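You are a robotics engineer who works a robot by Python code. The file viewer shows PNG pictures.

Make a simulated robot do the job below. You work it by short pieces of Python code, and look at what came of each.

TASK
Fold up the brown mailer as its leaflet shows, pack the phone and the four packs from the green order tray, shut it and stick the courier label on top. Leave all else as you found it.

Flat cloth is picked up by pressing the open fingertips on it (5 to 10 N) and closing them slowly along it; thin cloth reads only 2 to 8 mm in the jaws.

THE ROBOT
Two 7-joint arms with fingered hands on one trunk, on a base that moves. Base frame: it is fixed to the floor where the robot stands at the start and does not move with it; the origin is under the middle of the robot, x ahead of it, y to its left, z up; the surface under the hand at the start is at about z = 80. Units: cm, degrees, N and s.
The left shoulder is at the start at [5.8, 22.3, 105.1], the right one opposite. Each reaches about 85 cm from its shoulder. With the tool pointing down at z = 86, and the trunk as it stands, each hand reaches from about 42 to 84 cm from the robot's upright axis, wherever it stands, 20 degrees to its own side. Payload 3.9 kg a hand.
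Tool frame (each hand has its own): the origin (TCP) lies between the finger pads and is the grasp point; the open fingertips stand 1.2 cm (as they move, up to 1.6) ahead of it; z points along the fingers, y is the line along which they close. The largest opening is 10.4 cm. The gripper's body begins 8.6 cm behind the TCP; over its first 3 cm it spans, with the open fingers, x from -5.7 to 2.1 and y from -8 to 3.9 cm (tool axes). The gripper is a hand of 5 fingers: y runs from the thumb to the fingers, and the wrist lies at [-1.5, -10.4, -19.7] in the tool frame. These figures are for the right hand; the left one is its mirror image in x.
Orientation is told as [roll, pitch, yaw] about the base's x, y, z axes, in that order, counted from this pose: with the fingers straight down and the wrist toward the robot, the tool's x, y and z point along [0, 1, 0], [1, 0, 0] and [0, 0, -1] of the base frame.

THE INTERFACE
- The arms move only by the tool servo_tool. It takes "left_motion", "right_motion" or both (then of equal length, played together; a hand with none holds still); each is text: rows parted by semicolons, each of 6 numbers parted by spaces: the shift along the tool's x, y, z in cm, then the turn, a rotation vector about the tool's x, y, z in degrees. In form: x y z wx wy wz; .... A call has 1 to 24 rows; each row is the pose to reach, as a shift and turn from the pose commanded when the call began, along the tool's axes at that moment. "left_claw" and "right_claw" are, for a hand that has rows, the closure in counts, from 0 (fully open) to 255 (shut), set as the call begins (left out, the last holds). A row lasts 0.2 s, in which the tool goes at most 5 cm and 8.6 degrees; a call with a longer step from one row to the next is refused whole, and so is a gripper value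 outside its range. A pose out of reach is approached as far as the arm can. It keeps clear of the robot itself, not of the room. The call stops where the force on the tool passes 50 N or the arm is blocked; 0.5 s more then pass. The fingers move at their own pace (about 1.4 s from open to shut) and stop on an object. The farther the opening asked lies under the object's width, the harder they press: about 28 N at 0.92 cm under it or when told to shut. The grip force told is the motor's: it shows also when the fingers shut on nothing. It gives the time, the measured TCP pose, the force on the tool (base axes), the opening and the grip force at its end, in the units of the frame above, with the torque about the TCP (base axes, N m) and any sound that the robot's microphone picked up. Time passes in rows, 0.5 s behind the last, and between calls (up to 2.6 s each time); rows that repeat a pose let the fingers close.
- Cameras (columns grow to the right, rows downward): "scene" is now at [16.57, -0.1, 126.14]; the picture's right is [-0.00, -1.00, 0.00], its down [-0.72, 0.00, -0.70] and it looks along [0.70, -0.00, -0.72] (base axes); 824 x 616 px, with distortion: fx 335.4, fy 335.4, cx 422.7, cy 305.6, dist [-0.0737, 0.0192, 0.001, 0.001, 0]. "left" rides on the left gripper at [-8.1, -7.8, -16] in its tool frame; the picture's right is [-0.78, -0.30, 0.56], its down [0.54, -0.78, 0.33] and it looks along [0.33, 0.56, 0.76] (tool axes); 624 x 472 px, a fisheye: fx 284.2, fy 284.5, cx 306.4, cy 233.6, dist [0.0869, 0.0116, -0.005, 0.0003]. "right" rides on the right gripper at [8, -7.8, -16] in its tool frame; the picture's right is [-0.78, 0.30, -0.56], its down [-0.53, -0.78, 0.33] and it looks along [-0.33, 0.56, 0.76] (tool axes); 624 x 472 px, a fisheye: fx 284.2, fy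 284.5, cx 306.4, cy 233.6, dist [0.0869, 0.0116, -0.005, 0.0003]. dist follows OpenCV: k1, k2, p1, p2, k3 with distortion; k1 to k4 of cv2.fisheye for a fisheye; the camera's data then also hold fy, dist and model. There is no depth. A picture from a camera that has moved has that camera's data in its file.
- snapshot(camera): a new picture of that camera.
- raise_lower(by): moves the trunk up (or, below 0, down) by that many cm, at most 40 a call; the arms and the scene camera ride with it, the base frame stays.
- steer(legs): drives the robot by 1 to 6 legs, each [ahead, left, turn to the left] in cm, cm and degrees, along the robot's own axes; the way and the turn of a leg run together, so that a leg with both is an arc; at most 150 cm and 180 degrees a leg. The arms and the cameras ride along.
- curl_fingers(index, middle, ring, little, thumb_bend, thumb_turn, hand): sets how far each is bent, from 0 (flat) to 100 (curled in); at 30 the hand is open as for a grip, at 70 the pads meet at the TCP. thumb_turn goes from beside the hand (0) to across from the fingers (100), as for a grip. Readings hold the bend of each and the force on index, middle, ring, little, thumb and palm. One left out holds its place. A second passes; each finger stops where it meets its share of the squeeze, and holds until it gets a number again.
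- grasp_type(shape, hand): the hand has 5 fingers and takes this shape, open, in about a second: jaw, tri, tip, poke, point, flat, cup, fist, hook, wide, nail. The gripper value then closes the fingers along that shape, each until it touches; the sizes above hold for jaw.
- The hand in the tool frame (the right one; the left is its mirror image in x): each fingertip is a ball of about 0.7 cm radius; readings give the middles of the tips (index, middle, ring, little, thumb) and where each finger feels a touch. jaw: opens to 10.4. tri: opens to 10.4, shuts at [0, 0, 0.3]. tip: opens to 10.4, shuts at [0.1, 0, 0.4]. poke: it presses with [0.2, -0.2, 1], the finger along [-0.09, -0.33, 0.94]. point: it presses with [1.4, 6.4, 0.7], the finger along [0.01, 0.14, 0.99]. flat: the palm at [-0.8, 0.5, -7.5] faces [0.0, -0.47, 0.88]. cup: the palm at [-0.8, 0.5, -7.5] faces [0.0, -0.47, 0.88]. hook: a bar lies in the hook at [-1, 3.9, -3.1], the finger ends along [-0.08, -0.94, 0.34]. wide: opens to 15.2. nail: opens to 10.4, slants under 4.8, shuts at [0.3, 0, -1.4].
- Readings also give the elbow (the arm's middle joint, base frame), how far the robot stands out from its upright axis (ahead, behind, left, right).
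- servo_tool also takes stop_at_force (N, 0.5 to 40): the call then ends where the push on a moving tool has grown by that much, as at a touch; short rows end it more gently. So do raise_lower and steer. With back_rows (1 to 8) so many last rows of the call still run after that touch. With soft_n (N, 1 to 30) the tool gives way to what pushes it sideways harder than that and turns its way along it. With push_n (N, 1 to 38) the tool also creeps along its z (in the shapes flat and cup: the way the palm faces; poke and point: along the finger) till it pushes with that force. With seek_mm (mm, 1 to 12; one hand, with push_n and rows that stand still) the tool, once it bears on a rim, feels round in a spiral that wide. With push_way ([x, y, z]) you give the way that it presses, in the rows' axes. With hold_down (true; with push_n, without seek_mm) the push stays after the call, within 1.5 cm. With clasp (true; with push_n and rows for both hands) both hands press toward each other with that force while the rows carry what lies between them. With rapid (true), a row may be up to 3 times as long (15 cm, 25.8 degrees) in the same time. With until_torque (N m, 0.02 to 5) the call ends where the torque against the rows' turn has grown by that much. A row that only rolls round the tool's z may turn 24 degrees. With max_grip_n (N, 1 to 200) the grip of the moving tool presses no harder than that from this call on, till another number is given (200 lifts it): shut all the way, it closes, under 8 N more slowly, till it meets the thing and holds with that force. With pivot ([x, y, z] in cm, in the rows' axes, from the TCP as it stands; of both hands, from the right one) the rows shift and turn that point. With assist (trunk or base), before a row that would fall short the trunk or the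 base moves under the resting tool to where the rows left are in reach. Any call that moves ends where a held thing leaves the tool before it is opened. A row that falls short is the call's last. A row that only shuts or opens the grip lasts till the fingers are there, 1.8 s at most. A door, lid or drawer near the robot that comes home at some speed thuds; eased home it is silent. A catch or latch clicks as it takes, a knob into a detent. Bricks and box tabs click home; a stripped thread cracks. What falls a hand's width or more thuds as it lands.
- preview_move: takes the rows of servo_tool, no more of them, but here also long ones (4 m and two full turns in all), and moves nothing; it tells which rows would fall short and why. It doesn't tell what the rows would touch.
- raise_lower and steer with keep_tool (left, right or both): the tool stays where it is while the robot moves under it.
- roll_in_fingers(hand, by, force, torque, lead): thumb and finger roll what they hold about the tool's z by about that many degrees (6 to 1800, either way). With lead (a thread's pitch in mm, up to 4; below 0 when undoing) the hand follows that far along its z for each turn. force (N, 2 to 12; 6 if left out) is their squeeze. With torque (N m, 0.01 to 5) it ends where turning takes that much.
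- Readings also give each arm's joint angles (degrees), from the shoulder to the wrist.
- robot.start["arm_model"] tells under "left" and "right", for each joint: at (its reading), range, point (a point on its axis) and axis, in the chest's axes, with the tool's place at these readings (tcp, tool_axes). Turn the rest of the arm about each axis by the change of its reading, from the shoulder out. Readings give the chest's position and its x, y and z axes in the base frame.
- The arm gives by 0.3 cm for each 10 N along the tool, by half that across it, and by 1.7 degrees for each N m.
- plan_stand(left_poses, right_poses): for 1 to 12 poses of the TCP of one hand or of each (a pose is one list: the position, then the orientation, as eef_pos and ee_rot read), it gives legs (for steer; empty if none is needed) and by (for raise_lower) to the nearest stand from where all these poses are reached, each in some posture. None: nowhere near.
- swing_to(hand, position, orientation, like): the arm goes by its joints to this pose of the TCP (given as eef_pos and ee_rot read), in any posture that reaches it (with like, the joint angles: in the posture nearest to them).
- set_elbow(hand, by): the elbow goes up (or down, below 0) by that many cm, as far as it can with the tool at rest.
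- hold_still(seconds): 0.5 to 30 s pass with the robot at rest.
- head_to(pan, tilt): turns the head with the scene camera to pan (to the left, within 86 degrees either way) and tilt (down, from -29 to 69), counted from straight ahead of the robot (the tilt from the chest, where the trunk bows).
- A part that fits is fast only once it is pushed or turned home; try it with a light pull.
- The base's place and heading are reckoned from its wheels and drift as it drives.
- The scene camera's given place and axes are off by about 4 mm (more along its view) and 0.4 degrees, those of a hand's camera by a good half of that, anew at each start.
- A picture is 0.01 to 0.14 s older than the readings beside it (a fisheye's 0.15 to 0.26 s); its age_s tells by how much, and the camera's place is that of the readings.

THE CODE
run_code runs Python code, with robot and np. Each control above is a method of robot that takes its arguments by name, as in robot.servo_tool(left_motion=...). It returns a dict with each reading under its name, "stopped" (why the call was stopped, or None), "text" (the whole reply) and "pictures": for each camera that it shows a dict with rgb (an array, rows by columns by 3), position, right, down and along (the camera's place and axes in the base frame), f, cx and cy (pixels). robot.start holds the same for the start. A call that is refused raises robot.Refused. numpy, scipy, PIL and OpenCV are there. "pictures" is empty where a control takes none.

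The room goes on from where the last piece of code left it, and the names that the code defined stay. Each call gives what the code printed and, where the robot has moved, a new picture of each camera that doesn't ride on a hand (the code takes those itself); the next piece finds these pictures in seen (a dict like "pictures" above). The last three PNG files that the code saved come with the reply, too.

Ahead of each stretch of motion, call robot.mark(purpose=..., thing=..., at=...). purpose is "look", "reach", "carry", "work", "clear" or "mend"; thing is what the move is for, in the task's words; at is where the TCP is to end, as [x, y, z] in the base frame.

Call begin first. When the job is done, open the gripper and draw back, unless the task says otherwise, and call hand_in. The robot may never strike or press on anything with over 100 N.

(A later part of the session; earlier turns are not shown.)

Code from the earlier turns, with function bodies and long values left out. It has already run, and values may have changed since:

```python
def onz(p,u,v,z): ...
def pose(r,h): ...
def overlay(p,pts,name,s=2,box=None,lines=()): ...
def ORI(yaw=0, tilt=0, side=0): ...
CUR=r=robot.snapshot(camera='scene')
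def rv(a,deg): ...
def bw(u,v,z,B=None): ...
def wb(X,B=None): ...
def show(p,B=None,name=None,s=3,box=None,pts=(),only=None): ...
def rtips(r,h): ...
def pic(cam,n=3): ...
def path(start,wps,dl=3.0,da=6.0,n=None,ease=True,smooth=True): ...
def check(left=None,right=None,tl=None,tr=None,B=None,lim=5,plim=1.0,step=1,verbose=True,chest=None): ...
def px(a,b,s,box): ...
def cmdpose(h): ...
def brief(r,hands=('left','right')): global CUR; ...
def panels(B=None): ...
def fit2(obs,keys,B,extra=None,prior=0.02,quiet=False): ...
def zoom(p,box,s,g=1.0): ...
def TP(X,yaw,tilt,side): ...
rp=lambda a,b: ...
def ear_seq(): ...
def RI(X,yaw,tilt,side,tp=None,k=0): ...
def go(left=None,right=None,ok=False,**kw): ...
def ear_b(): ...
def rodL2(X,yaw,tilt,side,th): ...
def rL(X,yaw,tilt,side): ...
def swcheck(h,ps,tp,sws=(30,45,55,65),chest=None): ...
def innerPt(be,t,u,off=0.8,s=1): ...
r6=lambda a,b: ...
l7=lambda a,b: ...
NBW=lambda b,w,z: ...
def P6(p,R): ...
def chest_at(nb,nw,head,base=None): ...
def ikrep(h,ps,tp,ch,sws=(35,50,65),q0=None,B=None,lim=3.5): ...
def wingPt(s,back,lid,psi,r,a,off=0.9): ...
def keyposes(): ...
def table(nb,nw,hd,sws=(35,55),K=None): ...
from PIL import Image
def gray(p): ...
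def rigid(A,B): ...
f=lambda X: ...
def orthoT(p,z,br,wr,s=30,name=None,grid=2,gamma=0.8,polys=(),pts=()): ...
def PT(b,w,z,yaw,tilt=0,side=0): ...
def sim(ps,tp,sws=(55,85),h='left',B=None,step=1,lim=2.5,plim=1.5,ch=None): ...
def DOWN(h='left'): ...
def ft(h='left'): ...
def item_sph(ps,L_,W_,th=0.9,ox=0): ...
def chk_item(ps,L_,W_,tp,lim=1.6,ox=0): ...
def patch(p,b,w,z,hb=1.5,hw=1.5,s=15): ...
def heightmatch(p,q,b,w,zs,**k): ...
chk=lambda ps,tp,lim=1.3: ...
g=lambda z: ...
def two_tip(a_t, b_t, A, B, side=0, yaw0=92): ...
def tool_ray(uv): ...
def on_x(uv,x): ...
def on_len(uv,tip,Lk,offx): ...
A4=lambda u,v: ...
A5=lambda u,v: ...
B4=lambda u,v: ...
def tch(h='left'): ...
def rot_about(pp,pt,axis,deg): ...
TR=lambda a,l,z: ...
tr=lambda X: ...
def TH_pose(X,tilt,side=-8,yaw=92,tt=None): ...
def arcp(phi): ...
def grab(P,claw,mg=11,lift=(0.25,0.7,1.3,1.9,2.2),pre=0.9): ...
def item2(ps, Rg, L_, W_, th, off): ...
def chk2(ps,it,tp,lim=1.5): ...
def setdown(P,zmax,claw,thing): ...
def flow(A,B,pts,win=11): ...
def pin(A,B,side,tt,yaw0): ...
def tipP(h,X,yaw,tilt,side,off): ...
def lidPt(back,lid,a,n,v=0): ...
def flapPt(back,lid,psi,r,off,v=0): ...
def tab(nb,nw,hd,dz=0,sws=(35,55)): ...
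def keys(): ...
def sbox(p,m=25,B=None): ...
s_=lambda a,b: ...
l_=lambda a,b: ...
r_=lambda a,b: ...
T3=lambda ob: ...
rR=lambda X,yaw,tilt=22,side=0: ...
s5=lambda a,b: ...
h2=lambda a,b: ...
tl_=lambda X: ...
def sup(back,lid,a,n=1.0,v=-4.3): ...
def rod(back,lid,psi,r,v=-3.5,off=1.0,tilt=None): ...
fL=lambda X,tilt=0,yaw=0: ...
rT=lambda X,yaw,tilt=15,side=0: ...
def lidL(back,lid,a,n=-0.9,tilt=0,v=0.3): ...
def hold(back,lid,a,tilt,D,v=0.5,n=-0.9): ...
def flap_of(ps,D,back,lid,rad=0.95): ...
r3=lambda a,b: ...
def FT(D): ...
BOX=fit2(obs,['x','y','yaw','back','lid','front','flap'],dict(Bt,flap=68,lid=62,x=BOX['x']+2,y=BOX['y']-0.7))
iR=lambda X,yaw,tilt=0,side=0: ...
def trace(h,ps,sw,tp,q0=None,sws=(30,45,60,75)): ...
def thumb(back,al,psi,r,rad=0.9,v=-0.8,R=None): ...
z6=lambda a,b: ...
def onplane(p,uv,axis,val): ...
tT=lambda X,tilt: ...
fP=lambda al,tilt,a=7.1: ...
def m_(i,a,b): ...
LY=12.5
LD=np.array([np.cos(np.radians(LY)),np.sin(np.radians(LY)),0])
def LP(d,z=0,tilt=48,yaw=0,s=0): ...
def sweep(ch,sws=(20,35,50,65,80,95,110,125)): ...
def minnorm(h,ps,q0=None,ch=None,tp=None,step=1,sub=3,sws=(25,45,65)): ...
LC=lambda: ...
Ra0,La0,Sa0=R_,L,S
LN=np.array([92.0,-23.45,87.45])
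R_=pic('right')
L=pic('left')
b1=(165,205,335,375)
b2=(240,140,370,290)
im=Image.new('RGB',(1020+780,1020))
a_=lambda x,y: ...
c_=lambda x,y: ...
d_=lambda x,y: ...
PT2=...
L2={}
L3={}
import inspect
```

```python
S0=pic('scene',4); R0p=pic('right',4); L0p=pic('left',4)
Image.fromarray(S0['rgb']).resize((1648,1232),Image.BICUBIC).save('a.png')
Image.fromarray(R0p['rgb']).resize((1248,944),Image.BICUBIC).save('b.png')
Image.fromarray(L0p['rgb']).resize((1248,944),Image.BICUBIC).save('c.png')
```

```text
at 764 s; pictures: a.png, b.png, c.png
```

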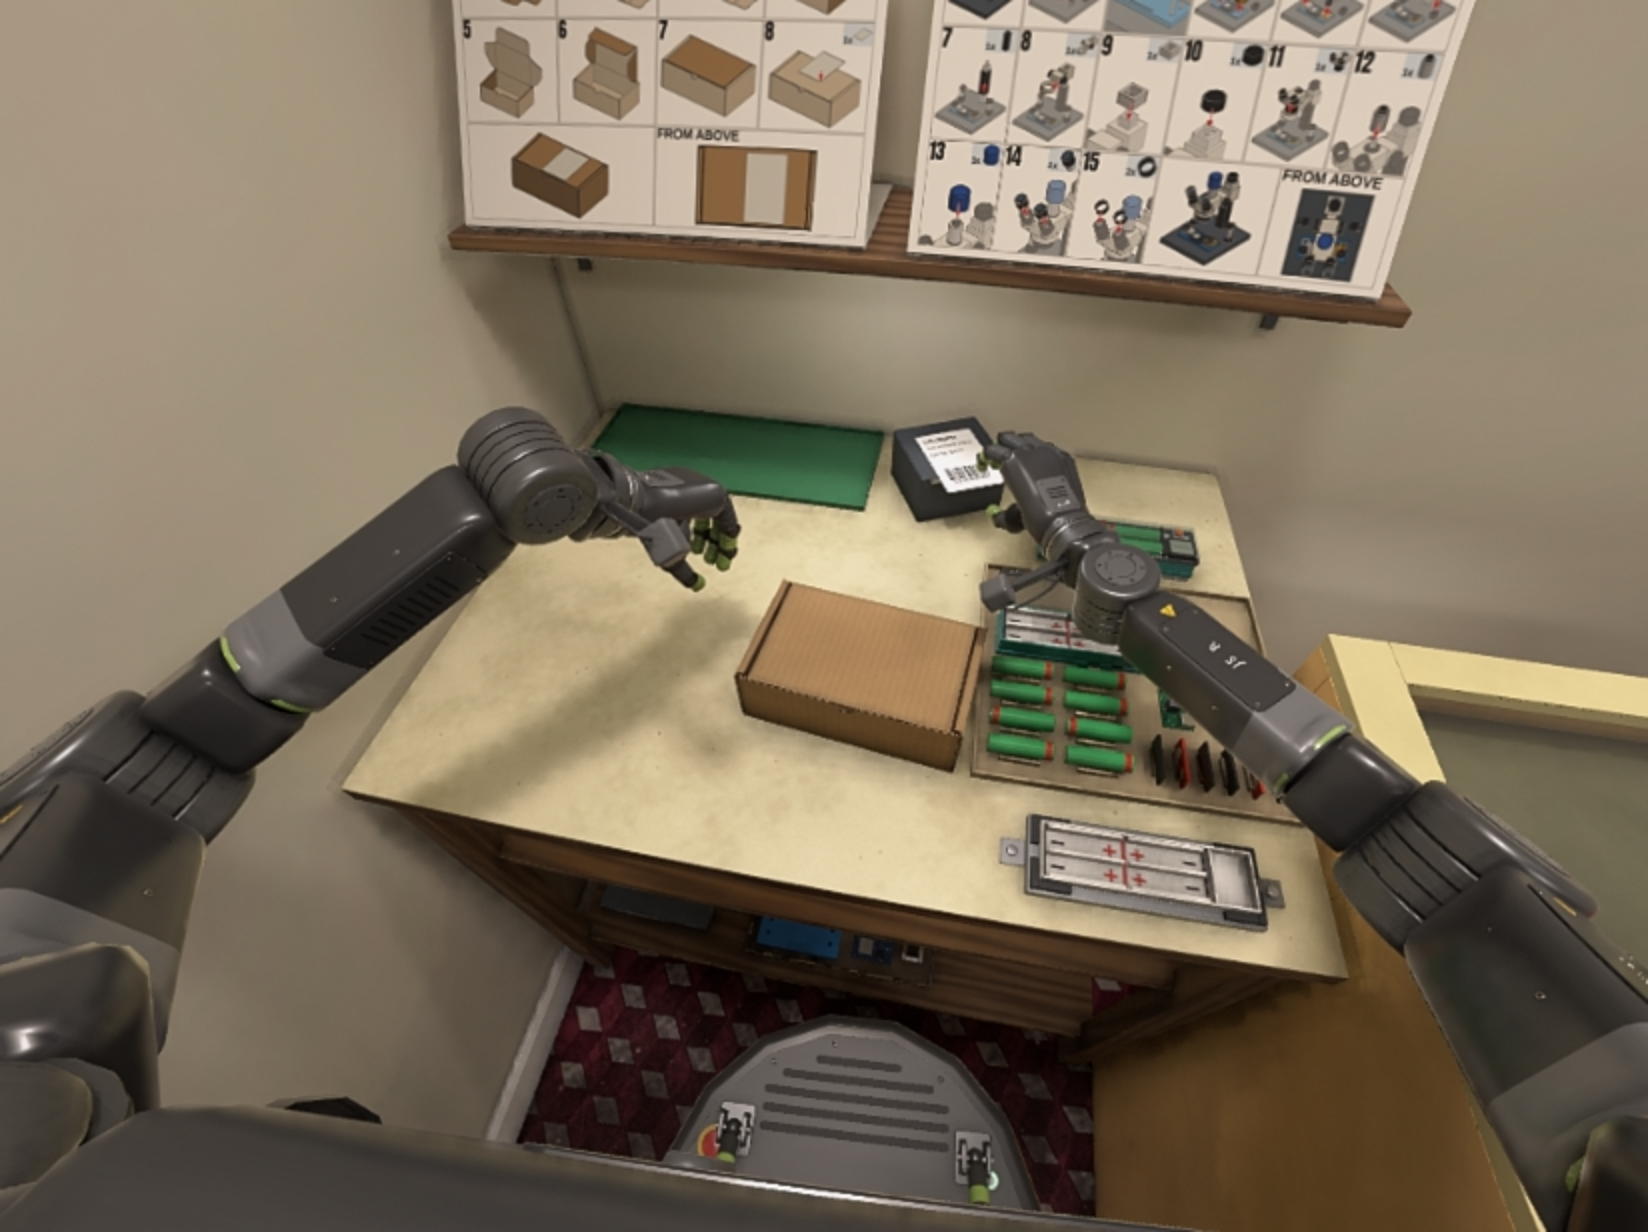

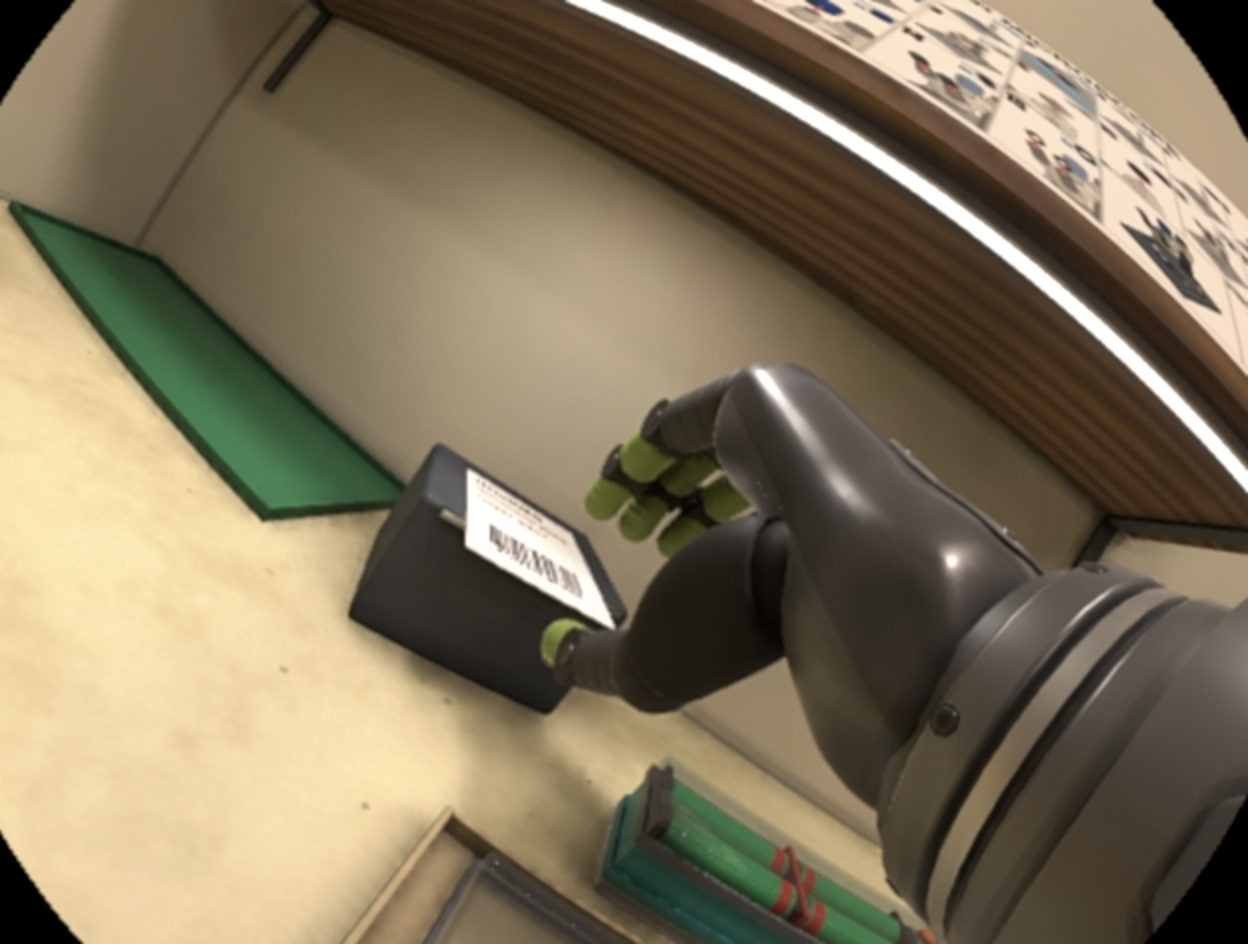

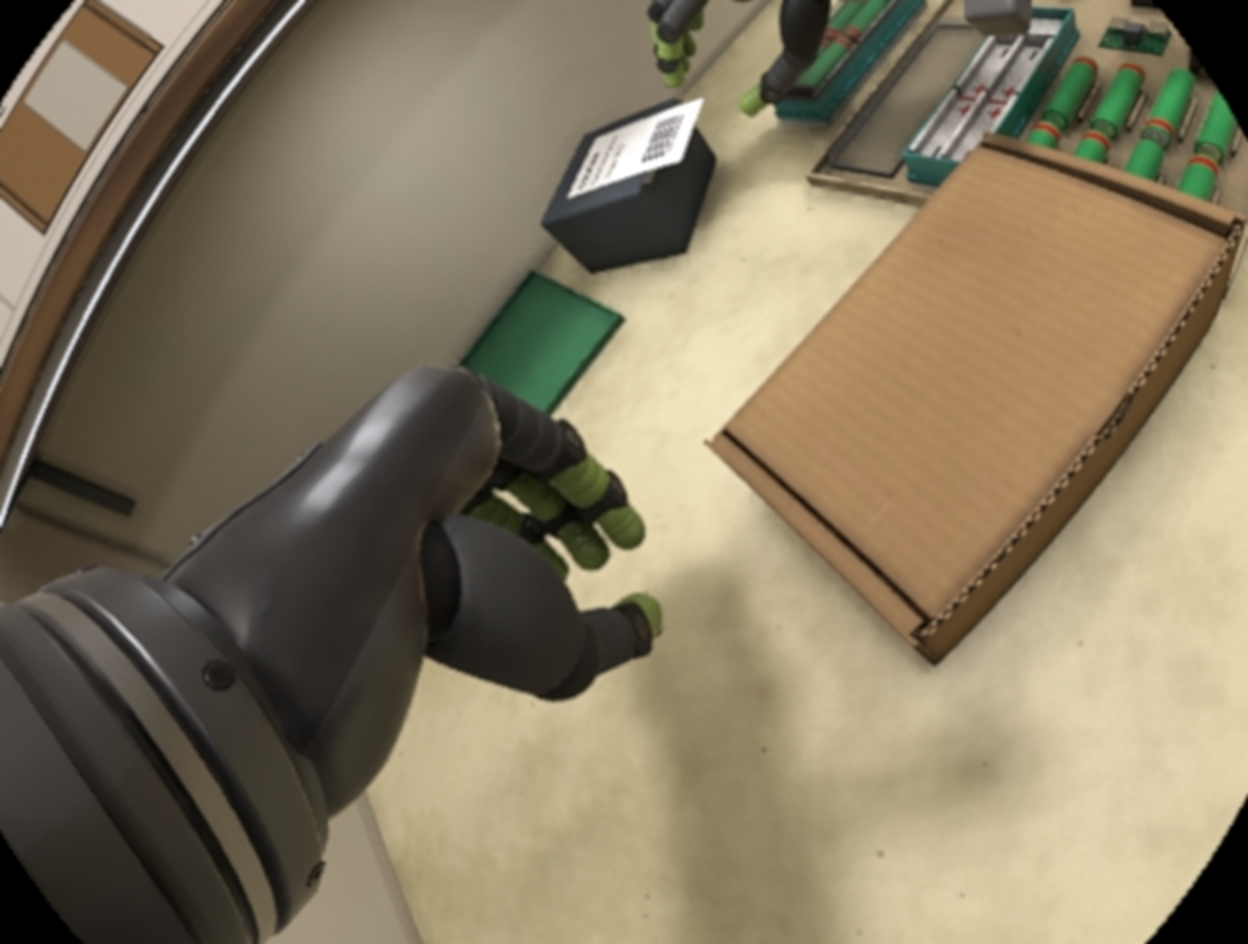

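```python
zoom(S0,(355,275,515,400),8).save('a.png')
zoom(L0p,(340,50,624,345),4).save('b.png')
zoom(S0,(220,50,450,125),6).save('c.png')
```

```text
at 764 s; pictures: a.png, b.png, c.png
```

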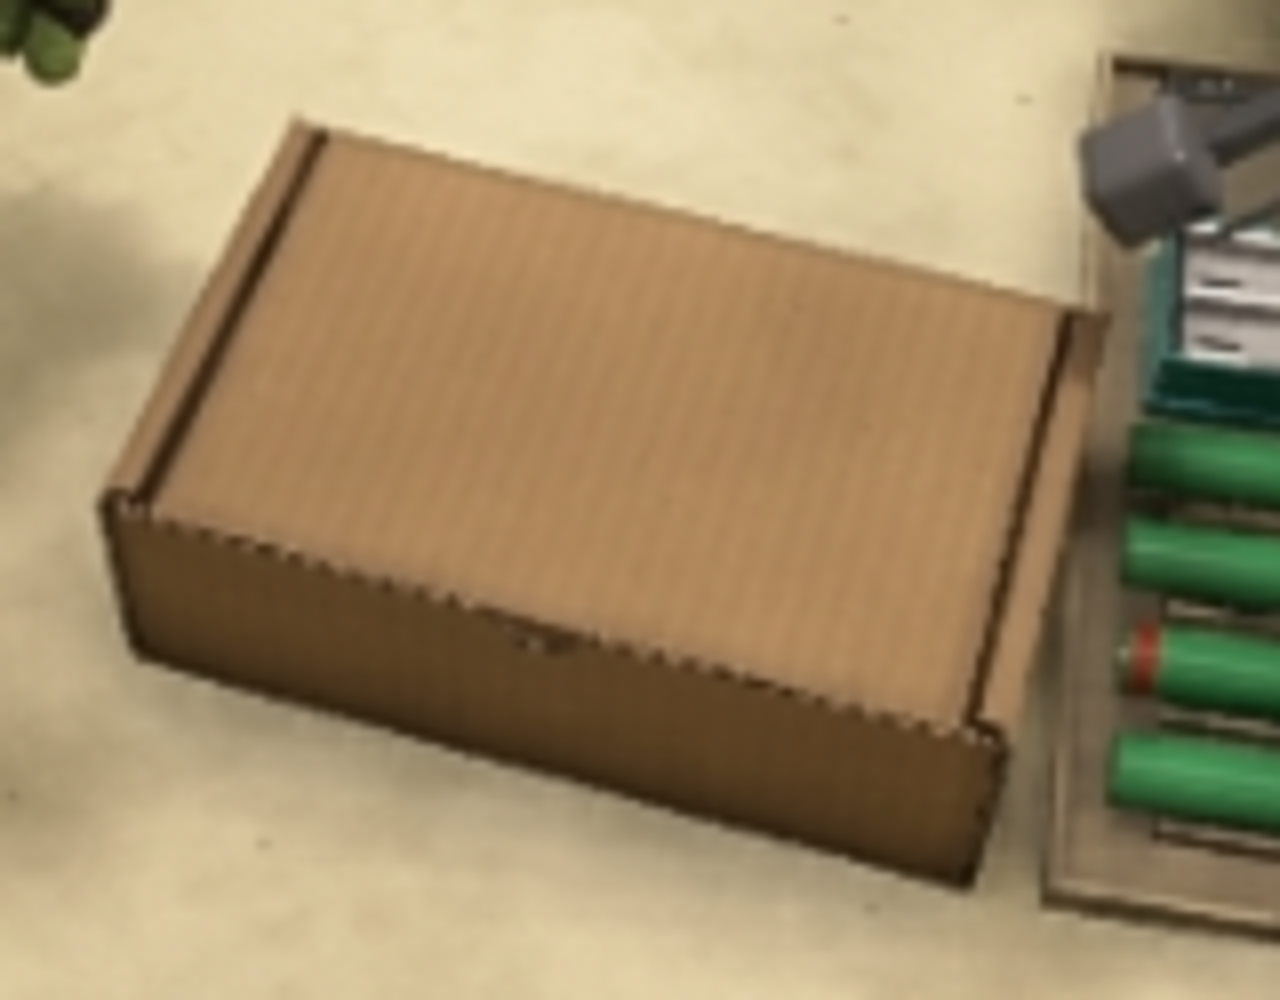

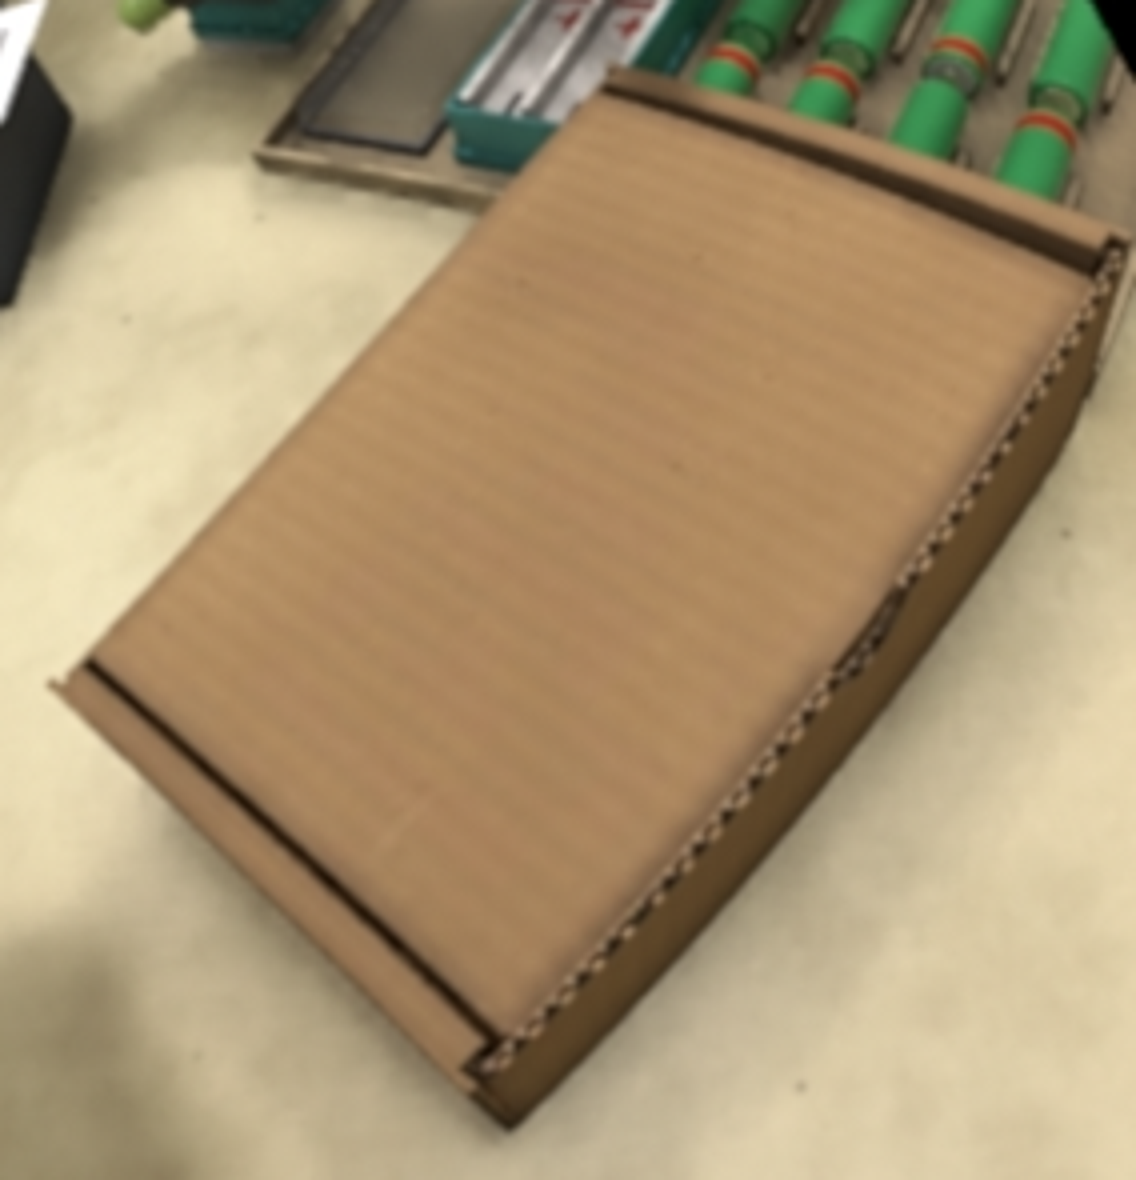

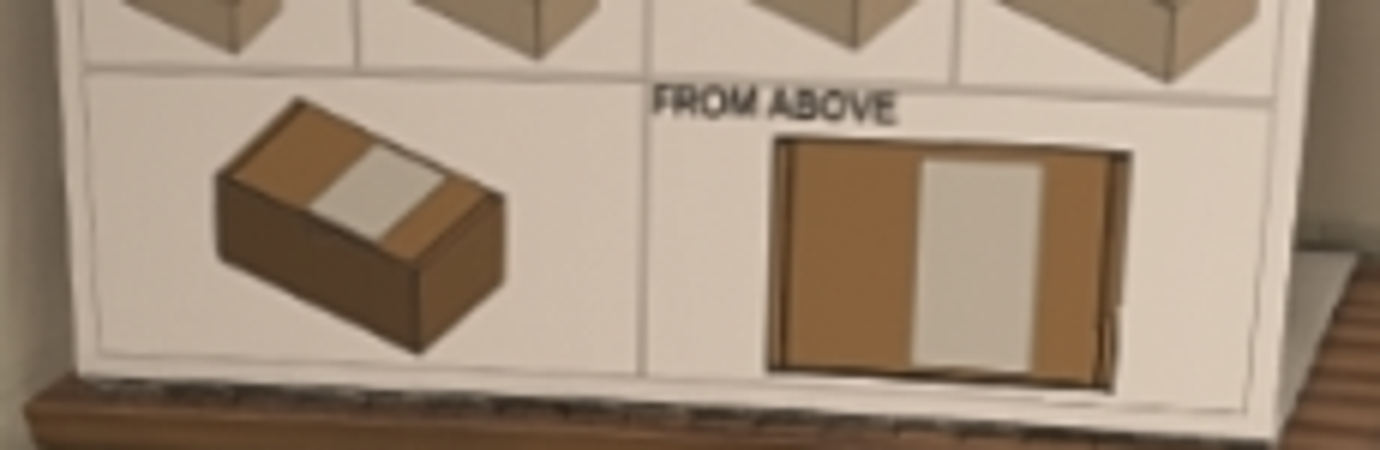

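```python
sa=lambda a,b:px(a,b,8,(355,275));lb_=lambda a,b:px(a,b,4,(340,50))
C={'lidBL':[(S0,sa(330,131)),(L0p,lb_(96,660))],'lidBR':[(S0,sa(1060,310)),(L0p,lb_(598,92))],
   'frontTL':[(S0,sa(103,500)),(L0p,lb_(480,1080))],'frontTR':[(S0,sa(1005,740)),(L0p,lb_(1124,245))],
   'baseFL':[(S0,sa(137,658)),(L0p,lb_(511,1130))],'backTL':[(S0,sa(297,116)),(L0p,lb_(48,683))],'backTR':[(S0,sa(1108,314)),(L0p,lb_(612,68))],
   'notch':[(S0,sa(545,628)),(L0p,lb_(868,635))]}
CX={}
for k,ob in C.items():
    X,res=T3(ob);CX[k]=X;print(k,X.round(2),wb(X).round(2),np.round(res,1))
P=panels(dict(BOX,back=92,lid=91,flap=88))
for k in('lid','front','back','base'): print(k,[wb(x).round(2).tolist() for x in P[k]])
```

```text
lidBL [77.62 -1.24 87.34] [6.36 9.32 7.34] [0. 0.]
lidBR [ 70.8  -19.45  87.37] [  5.5  -10.11   7.37] [0.1 0.1]
frontTL [66.13  4.02 87.45] [-6.2  10.77  7.45] [0.1 0.1]
frontTR [ 58.75 -16.11  87.23] [ -6.98 -10.65   7.23] [0. 0.]
baseFL [66.36  4.16 79.97] [-6.03 10.97 -0.03] [0. 0.]
backTL [78.64 -0.38 87.05] [ 7.06 10.46  7.05] [0.1 0.1]
backTR [ 70.73 -20.67  87.18] [  5.81 -11.29   7.18] [0.1 0.1]
notch [62.49 -6.15 86.78] [-6.51 -0.03  6.78] [0. 0.]
lid [[6.18, -9.75, 7.45], [6.18, 9.75, 7.45], [-6.16, 9.75, 6.8], [-6.16, -9.75, 6.8]]
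front [[-6.43, -10.48, 0.15], [-6.43, 10.48, 0.15], [-6.25, 10.48, 7.1], [-6.25, -10.48, 7.1]]
back [[6.43, -10.48, 0.15], [6.43, 10.48, 0.15], [6.18, 10.48, 7.45], [6.18, -10.48, 7.45]]
base [[-6.43, -10.78, 0.15], [6.43, -10.78, 0.15], [6.43, 10.78, 0.15], [-6.43, 10.78, 0.15]]
at 764 s; pictures: none, as the robot has not moved
```

```python
BOX.update(back=92,lid=91,flap=88)
obs=[(S0,sa(137,658),'base',3),(S0,sa(970,886),'base',0),(L0p,lb_(511,1130),'base',3),
 (S0,sa(103,500),'front',2),(S0,sa(1005,740),'front',3),(L0p,lb_(480,1080),'front',2),(L0p,lb_(1124,245),'front',3),
 (S0,sa(297,116),'back',2),(S0,sa(1108,314),'back',3),(L0p,lb_(48,683),'back',2),(L0p,lb_(612,68),'back',3),
 (S0,sa(330,131),'lid',1),(S0,sa(1060,310),'lid',0),(L0p,lb_(96,660),'lid',1),(L0p,lb_(598,92),'lid',0)]
Bn=fit2(obs,['x','y','yaw'],BOX)
BOX.update(Bn)
for k,X in CX.items(): print(k,wb(X).round(2))
show(S0,BOX,'a.png',8,(355,275,515,400),only=['lid','front','back','base'])
show(L0p,BOX,'b.png',4,(340,50,624,345),only=['lid','front','back','base'])
LN=np.array([92.1,-23.5,87.38]);LY=13.2;LD=np.array([np.cos(np.radians(LY)),np.sin(np.radians(LY)),0])
LS=np.array([-LD[1],LD[0],0])
Lq=np.array([LN+LS*3.8,LN+LS*3.8+LD*11.4,LN-LS*3.8+LD*11.4,LN-LS*3.8,LN+LS*3.8])
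overlay(R0p,[LN,LN+LD*2.5],'c.png',6,(190,200,350,360),[Lq])
print(rtips(CUR,'right').round(2)); print(CUR['text'])
```

```text
{'x': 68.46, 'y': -8.18, 'yaw': -20.39} res [[-0.1, 0.2], [-0.9, 0.6], [1.4, 0.7], [1.6, 0.3], [-2.0, -0.4], [0.2, -1.8], [-3.1, 2.9], [0.5, 0.9], [-2.2, -0.6], [5.3, -0.6], [0.4, 1.7], [-0.3, -0.2], [0.2, -0.9], [-1.4, -0.6], [0.1, 0.0]]
lidBL [6.17 9.7  7.34]
lidBR [ 6.12 -9.75  7.37]
frontTL [-6.44 10.62  7.45]
frontTR [ -6.34 -10.81   7.23]
baseFL [-6.27 10.83 -0.03]
backTL [ 6.82 10.86  7.05]
backTR [  6.48 -10.92   7.18]
notch [-6.3  -0.18  6.78]
[[ 0.59  2.56  0.48]
 [-1.07  2.65  0.44]
 [-2.75  2.65  0.13]
 [-4.19  2.96 -1.23]
 [ 0.02 -2.82  0.29]]
t: 764.3
left_eef_pos: [74.59, 6.41, 92.95]
left_ee_rot: [0.4, -5.0, -37.3]
left_contact_force: [0.0, 0.7, 0.4]
left_wrist_torque: [0.0, 0.02, 0.0]
left_opening: 1.81
left_grip_force: 0.0
left_shape: jaw
left_bend: [65.0, 64.0, 64.0, 64.0, 63.0, 100.0]
left_finger forces: [0.0, 0.1, 0.1, 0.0, 0.1, 0.1]
left_fingertips: [[-0.64, 1.52, 0.35], [1.09, 1.52, 0.38], [2.76, 1.61, 0.03], [4.33, 1.72, -1.23], [-0.04, -1.61, 0.3]]
left_joint angles: [49.0, 47.1, -46.2, 107.9, 52.5, -66.7, 18.8]
left_elbow: [47.5, 37.71, 104.34]
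right_eef_pos: [88.59, -24.31, 90.29]
right_ee_rot: [-0.2, -49.7, 12.9]
right_contact_force: [0.5, 0.5, 0.0]
right_wrist_torque: [-0.03, 0.01, 0.01]
right_opening: 3.8
right_grip_force: 0.1
right_shape: jaw
right_bend: [55.0, 55.0, 55.0, 55.0, 56.0, 100.0]
right_finger forces: [0.0, 0.0, 0.0, 0.0, 0.1, 0.0]
right_fingertips: [[0.59, 2.56, 0.48], [-1.07, 2.65, 0.44], [-2.75, 2.65, 0.13], [-4.19, 2.96, -1.23], [0.02, -2.82, 0.29]]
right_joint angles: [48.9, 25.6, -58.3, 69.6, -45.6, -13.1, 97.8]
right_elbow: [39.89, -42.23, 98.55]
right joints allow a turn about the tool's z of: [200.0, -300.0]
trunk travel left (down, up): [-30.4, 8.8]
robot x, y, heading: [20.82, -3.68, -8.9]
stands out: [74.0, 36.4, 53.4, 42.9]
chest position: [18.86, -3.39, 118.96]
chest axes: [[0.9873, -0.1558, -0.0306], [0.1558, 0.9878, -0.0006], [0.0303, -0.0042, 0.9995]]
head pan, tilt: [6.1, 48.0]
stops so far: 2
at 764 s; pictures: a.png, b.png, c.png
```

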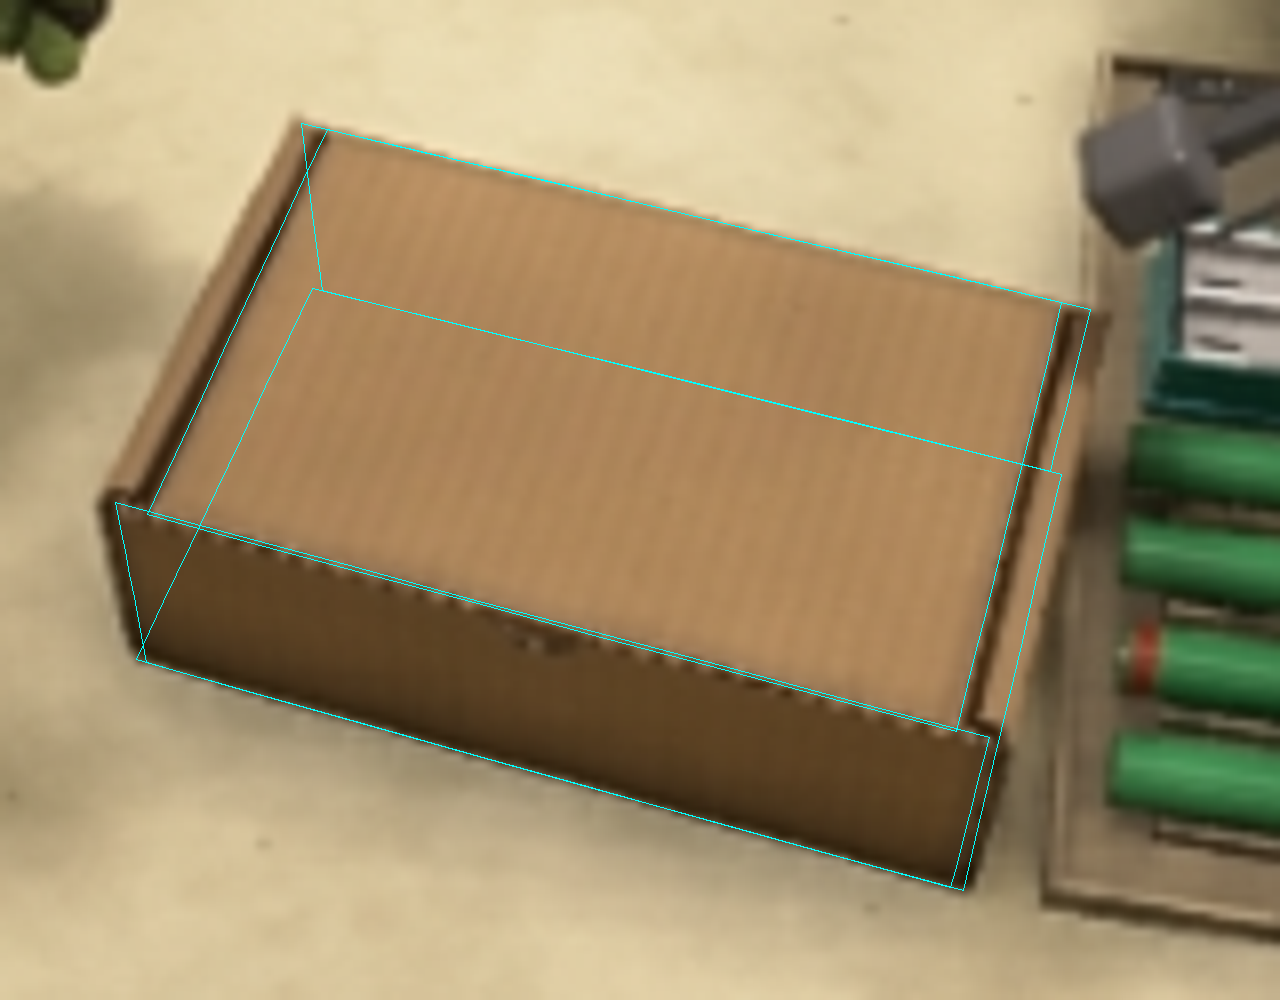

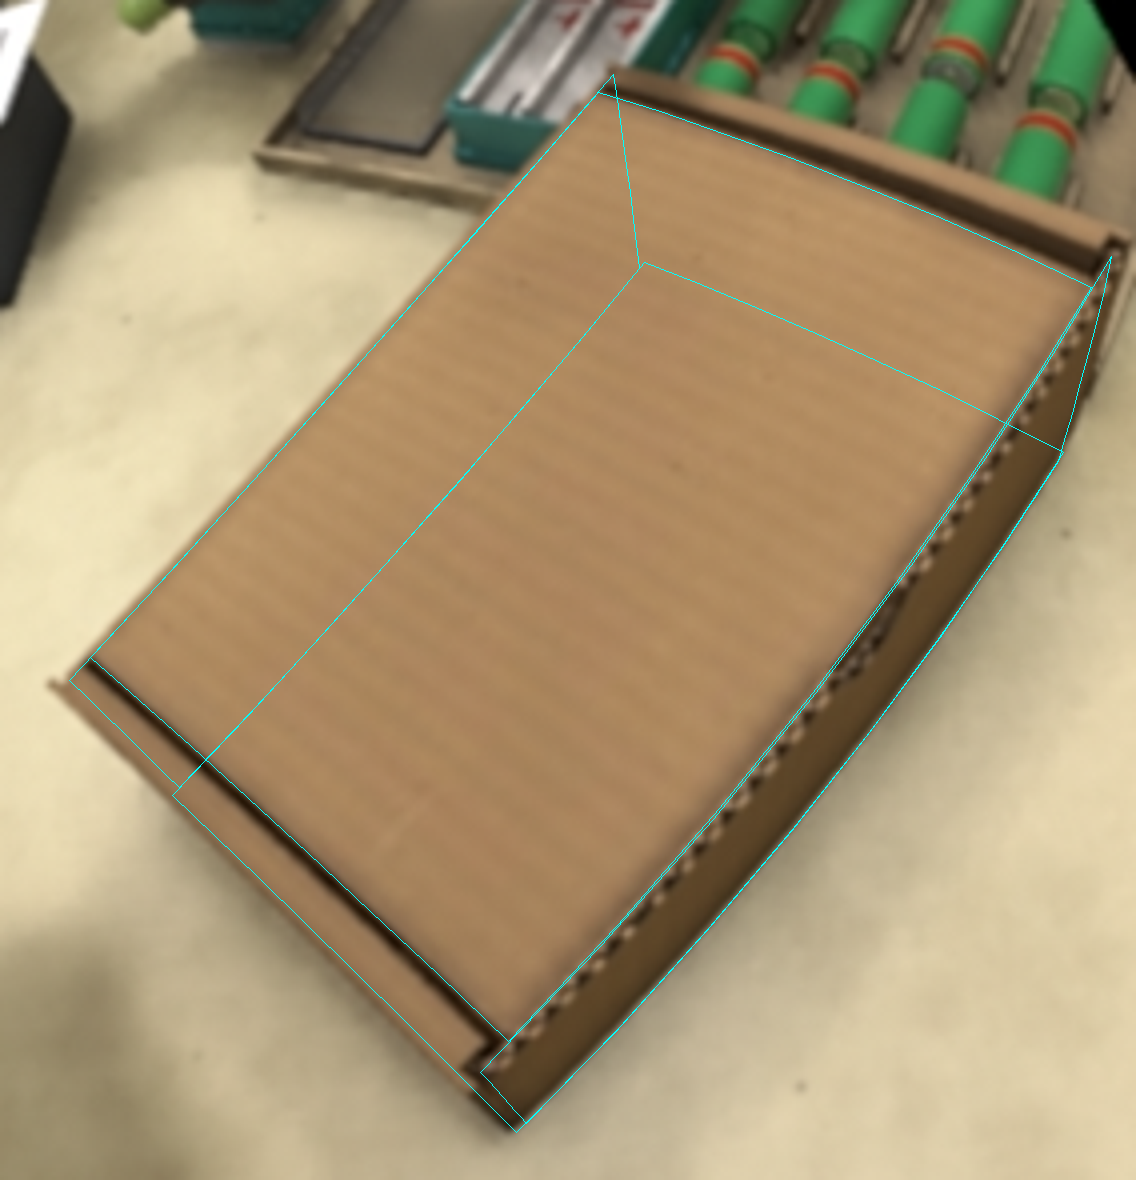

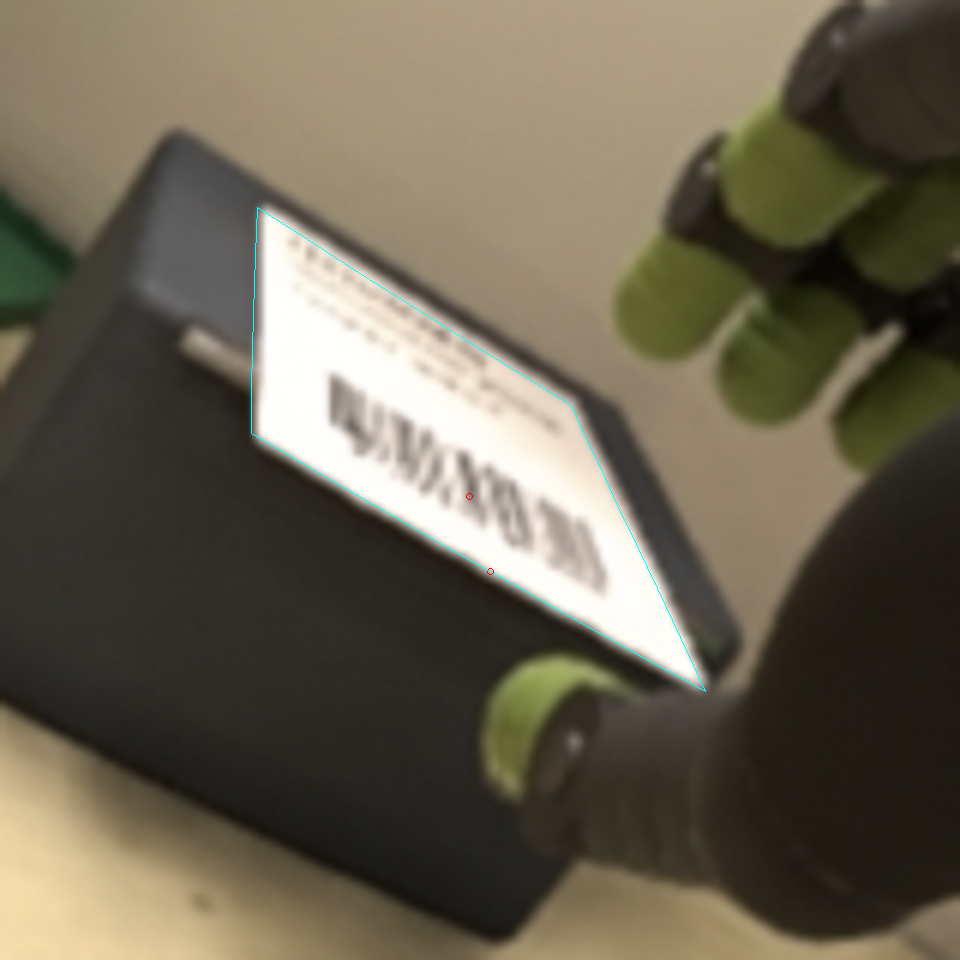

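```python
PG=LP(1.45,0.4,50)
pa=path(cmdpose('right'),[LP(-1.2,0.8,50),PG],dl=1.3)
print(len(pa)); q=minnorm('right',pa,step=2,sws=None)
check(right=pa,plim=0,step=2)
pb=path(PG,[LP(0.8,3,50),LP(-4,9,50),(bw(8,-5,18.5),ORI(-3,55,0)),TP((-3.5,-2.2,16),1,63,0)],dl=2.5)
print(len(pb)); q=minnorm('right',pb,q0=q,step=2,sws=None)
pc=path(pb[-1],[TP((-4.3,-2,10.5),0,66,0)],dl=2)
q=minnorm('right',pc,q0=q,step=1,sws=None)
```

```text
6
0 [47, 23, -54, 66, -50, -10, 99] step 4 sw 56 d 55 {'cab': 2.8, 'batt': 3.6, 'label': 3.3} [] 
2 [44, 15, -41, 58, -62, -1, 98] step 9 sw 41 d 57 {'batt': 2.9, 'printer': 3.9, 'label': 1.3} [] 
4 [44, 6, -26, 48, -67, 7, 88] step 6 sw 24 d 59 {'batt': 2.8, 'printer': 2.1, 'label': 0.8} [] 
5 [45, 3, -22, 45, -67, 10, 83] step 5 sw 19 d 60 {'batt': 2.8, 'printer': 1.8, 'label': 0.7} [] 
0  r:[ 89.  -24.2  89.7] {'cab': 3.2, 'batt': 3.6, 'label': 3.3, 'tub': 4.5} pair 21.9
2  r:[ 90.7 -23.8  88.3] {'cab': 4.7, 'batt': 2.9, 'printer': 3.9, 'label': 1.3} pair 21.4
4  r:[ 92.8 -23.3  87.8] {'table': 4.7, 'batt': 2.8, 'printer': 2.1, 'label': 0.8} pair 20.6
5  r:[ 93.5 -23.2  87.8] J7:11 {'table': 4.7, 'batt': 2.8, 'printer': 1.8, 'label': 0.7} pair 20.3
19
0 [46, 8, -32, 49, -67, 5, 94] step 11 sw 30 d 59 {'printer': 3.1, 'label': 0.9} [] 
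2 [54, 20, -58, 59, -53, -8, 105] step 12 sw 58 d 57 {'label': 2.3} [] 
4 [60, 29, -71, 72, -36, -17, 101] step 7 sw 72 d 53 {} [] 
6 [61, 35, -75, 84, -30, -27, 98] step 7 sw 76 d 49 {'tub': 3.9} [] 
8 [58, 36, -76, 98, -29, -44, 93] step 9 sw 75 d 45 {'tub': 2.6} [] 
10 [54, 32, -77, 108, -32, -62, 89] step 9 sw 70 d 40 {'tub': 2.1} [] 
12 [50, 27, -79, 113, -39, -77, 85] step 7 sw 64 d 38 {'cab': 2.9, 'tub': 3.5} [] 
14 [46, 20, -82, 113, -49, -89, 83] step 5 sw 58 d 38 {'cab': 2.9} [] 
16 [43, 15, -85, 111, -56, -96, 81] step 4 sw 54 d 39 {} [] 
18 [40, 10, -88, 108, -63, -102, 80] step 3 sw 50 d 40 {} [] 
0 [40, 10, -89, 106, -64, -102, 82] step 2 sw 50 d 41 {} [] 
1 [38, 10, -90, 103, -66, -102, 85] step 3 sw 50 d 42 {} [] 
2 [37, 9, -92, 99, -67, -102, 88] step 3 sw 50 d 44 {} [] 
3 [36, 9, -92, 97, -68, -103, 90] step 2 sw 50 d 45 {} []
at 764 s; pictures: none, as the robot has not moved
```

```python
robot.mark(purpose='reach',thing='courier label',at=PG[0].round(1).tolist())
r=go(right=pa,stop_at_force=4)
R1=pic('right',3);L1=pic('left',3);S1=pic('scene',3)
zoom(R1,(170,170,400,400),5).save('a.png');zoom(L1,(260,0,440,140),7).save('b.png');zoom(S1,(430,195,570,290),8).save('c.png')
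p,R=pose(CUR,'right');T=p+rtips(CUR,'right')@R.T
print(np.c_[(T-LN)@LD,(T-LN)@LS,T[:,2]-LN[2]].round(2))
```

```text
t 767.7 stopped: None
right [93.59, -23.38, 87.99] [0.1, -50.3, 12.9] F [0.3, -0.4, -0.1] op 3.8 g 0.0 ff [0.0, 0.0, 0.0, 0.0, 0.0, 0.0] q [45, 3, -20, 46, -70, 10, 86] sw 17 {'batt': 2.9, 'printer': 2.0, 'label': 1.0}
[[ 3.48  0.36  2.27]
 [ 3.51 -1.3   2.37]
 [ 3.26 -2.98  2.56]
 [ 2.41 -4.42  3.67]
 [-0.1  -0.19 -1.74]]
at 768 s; pictures: scene, a.png, b.png, c.png
```

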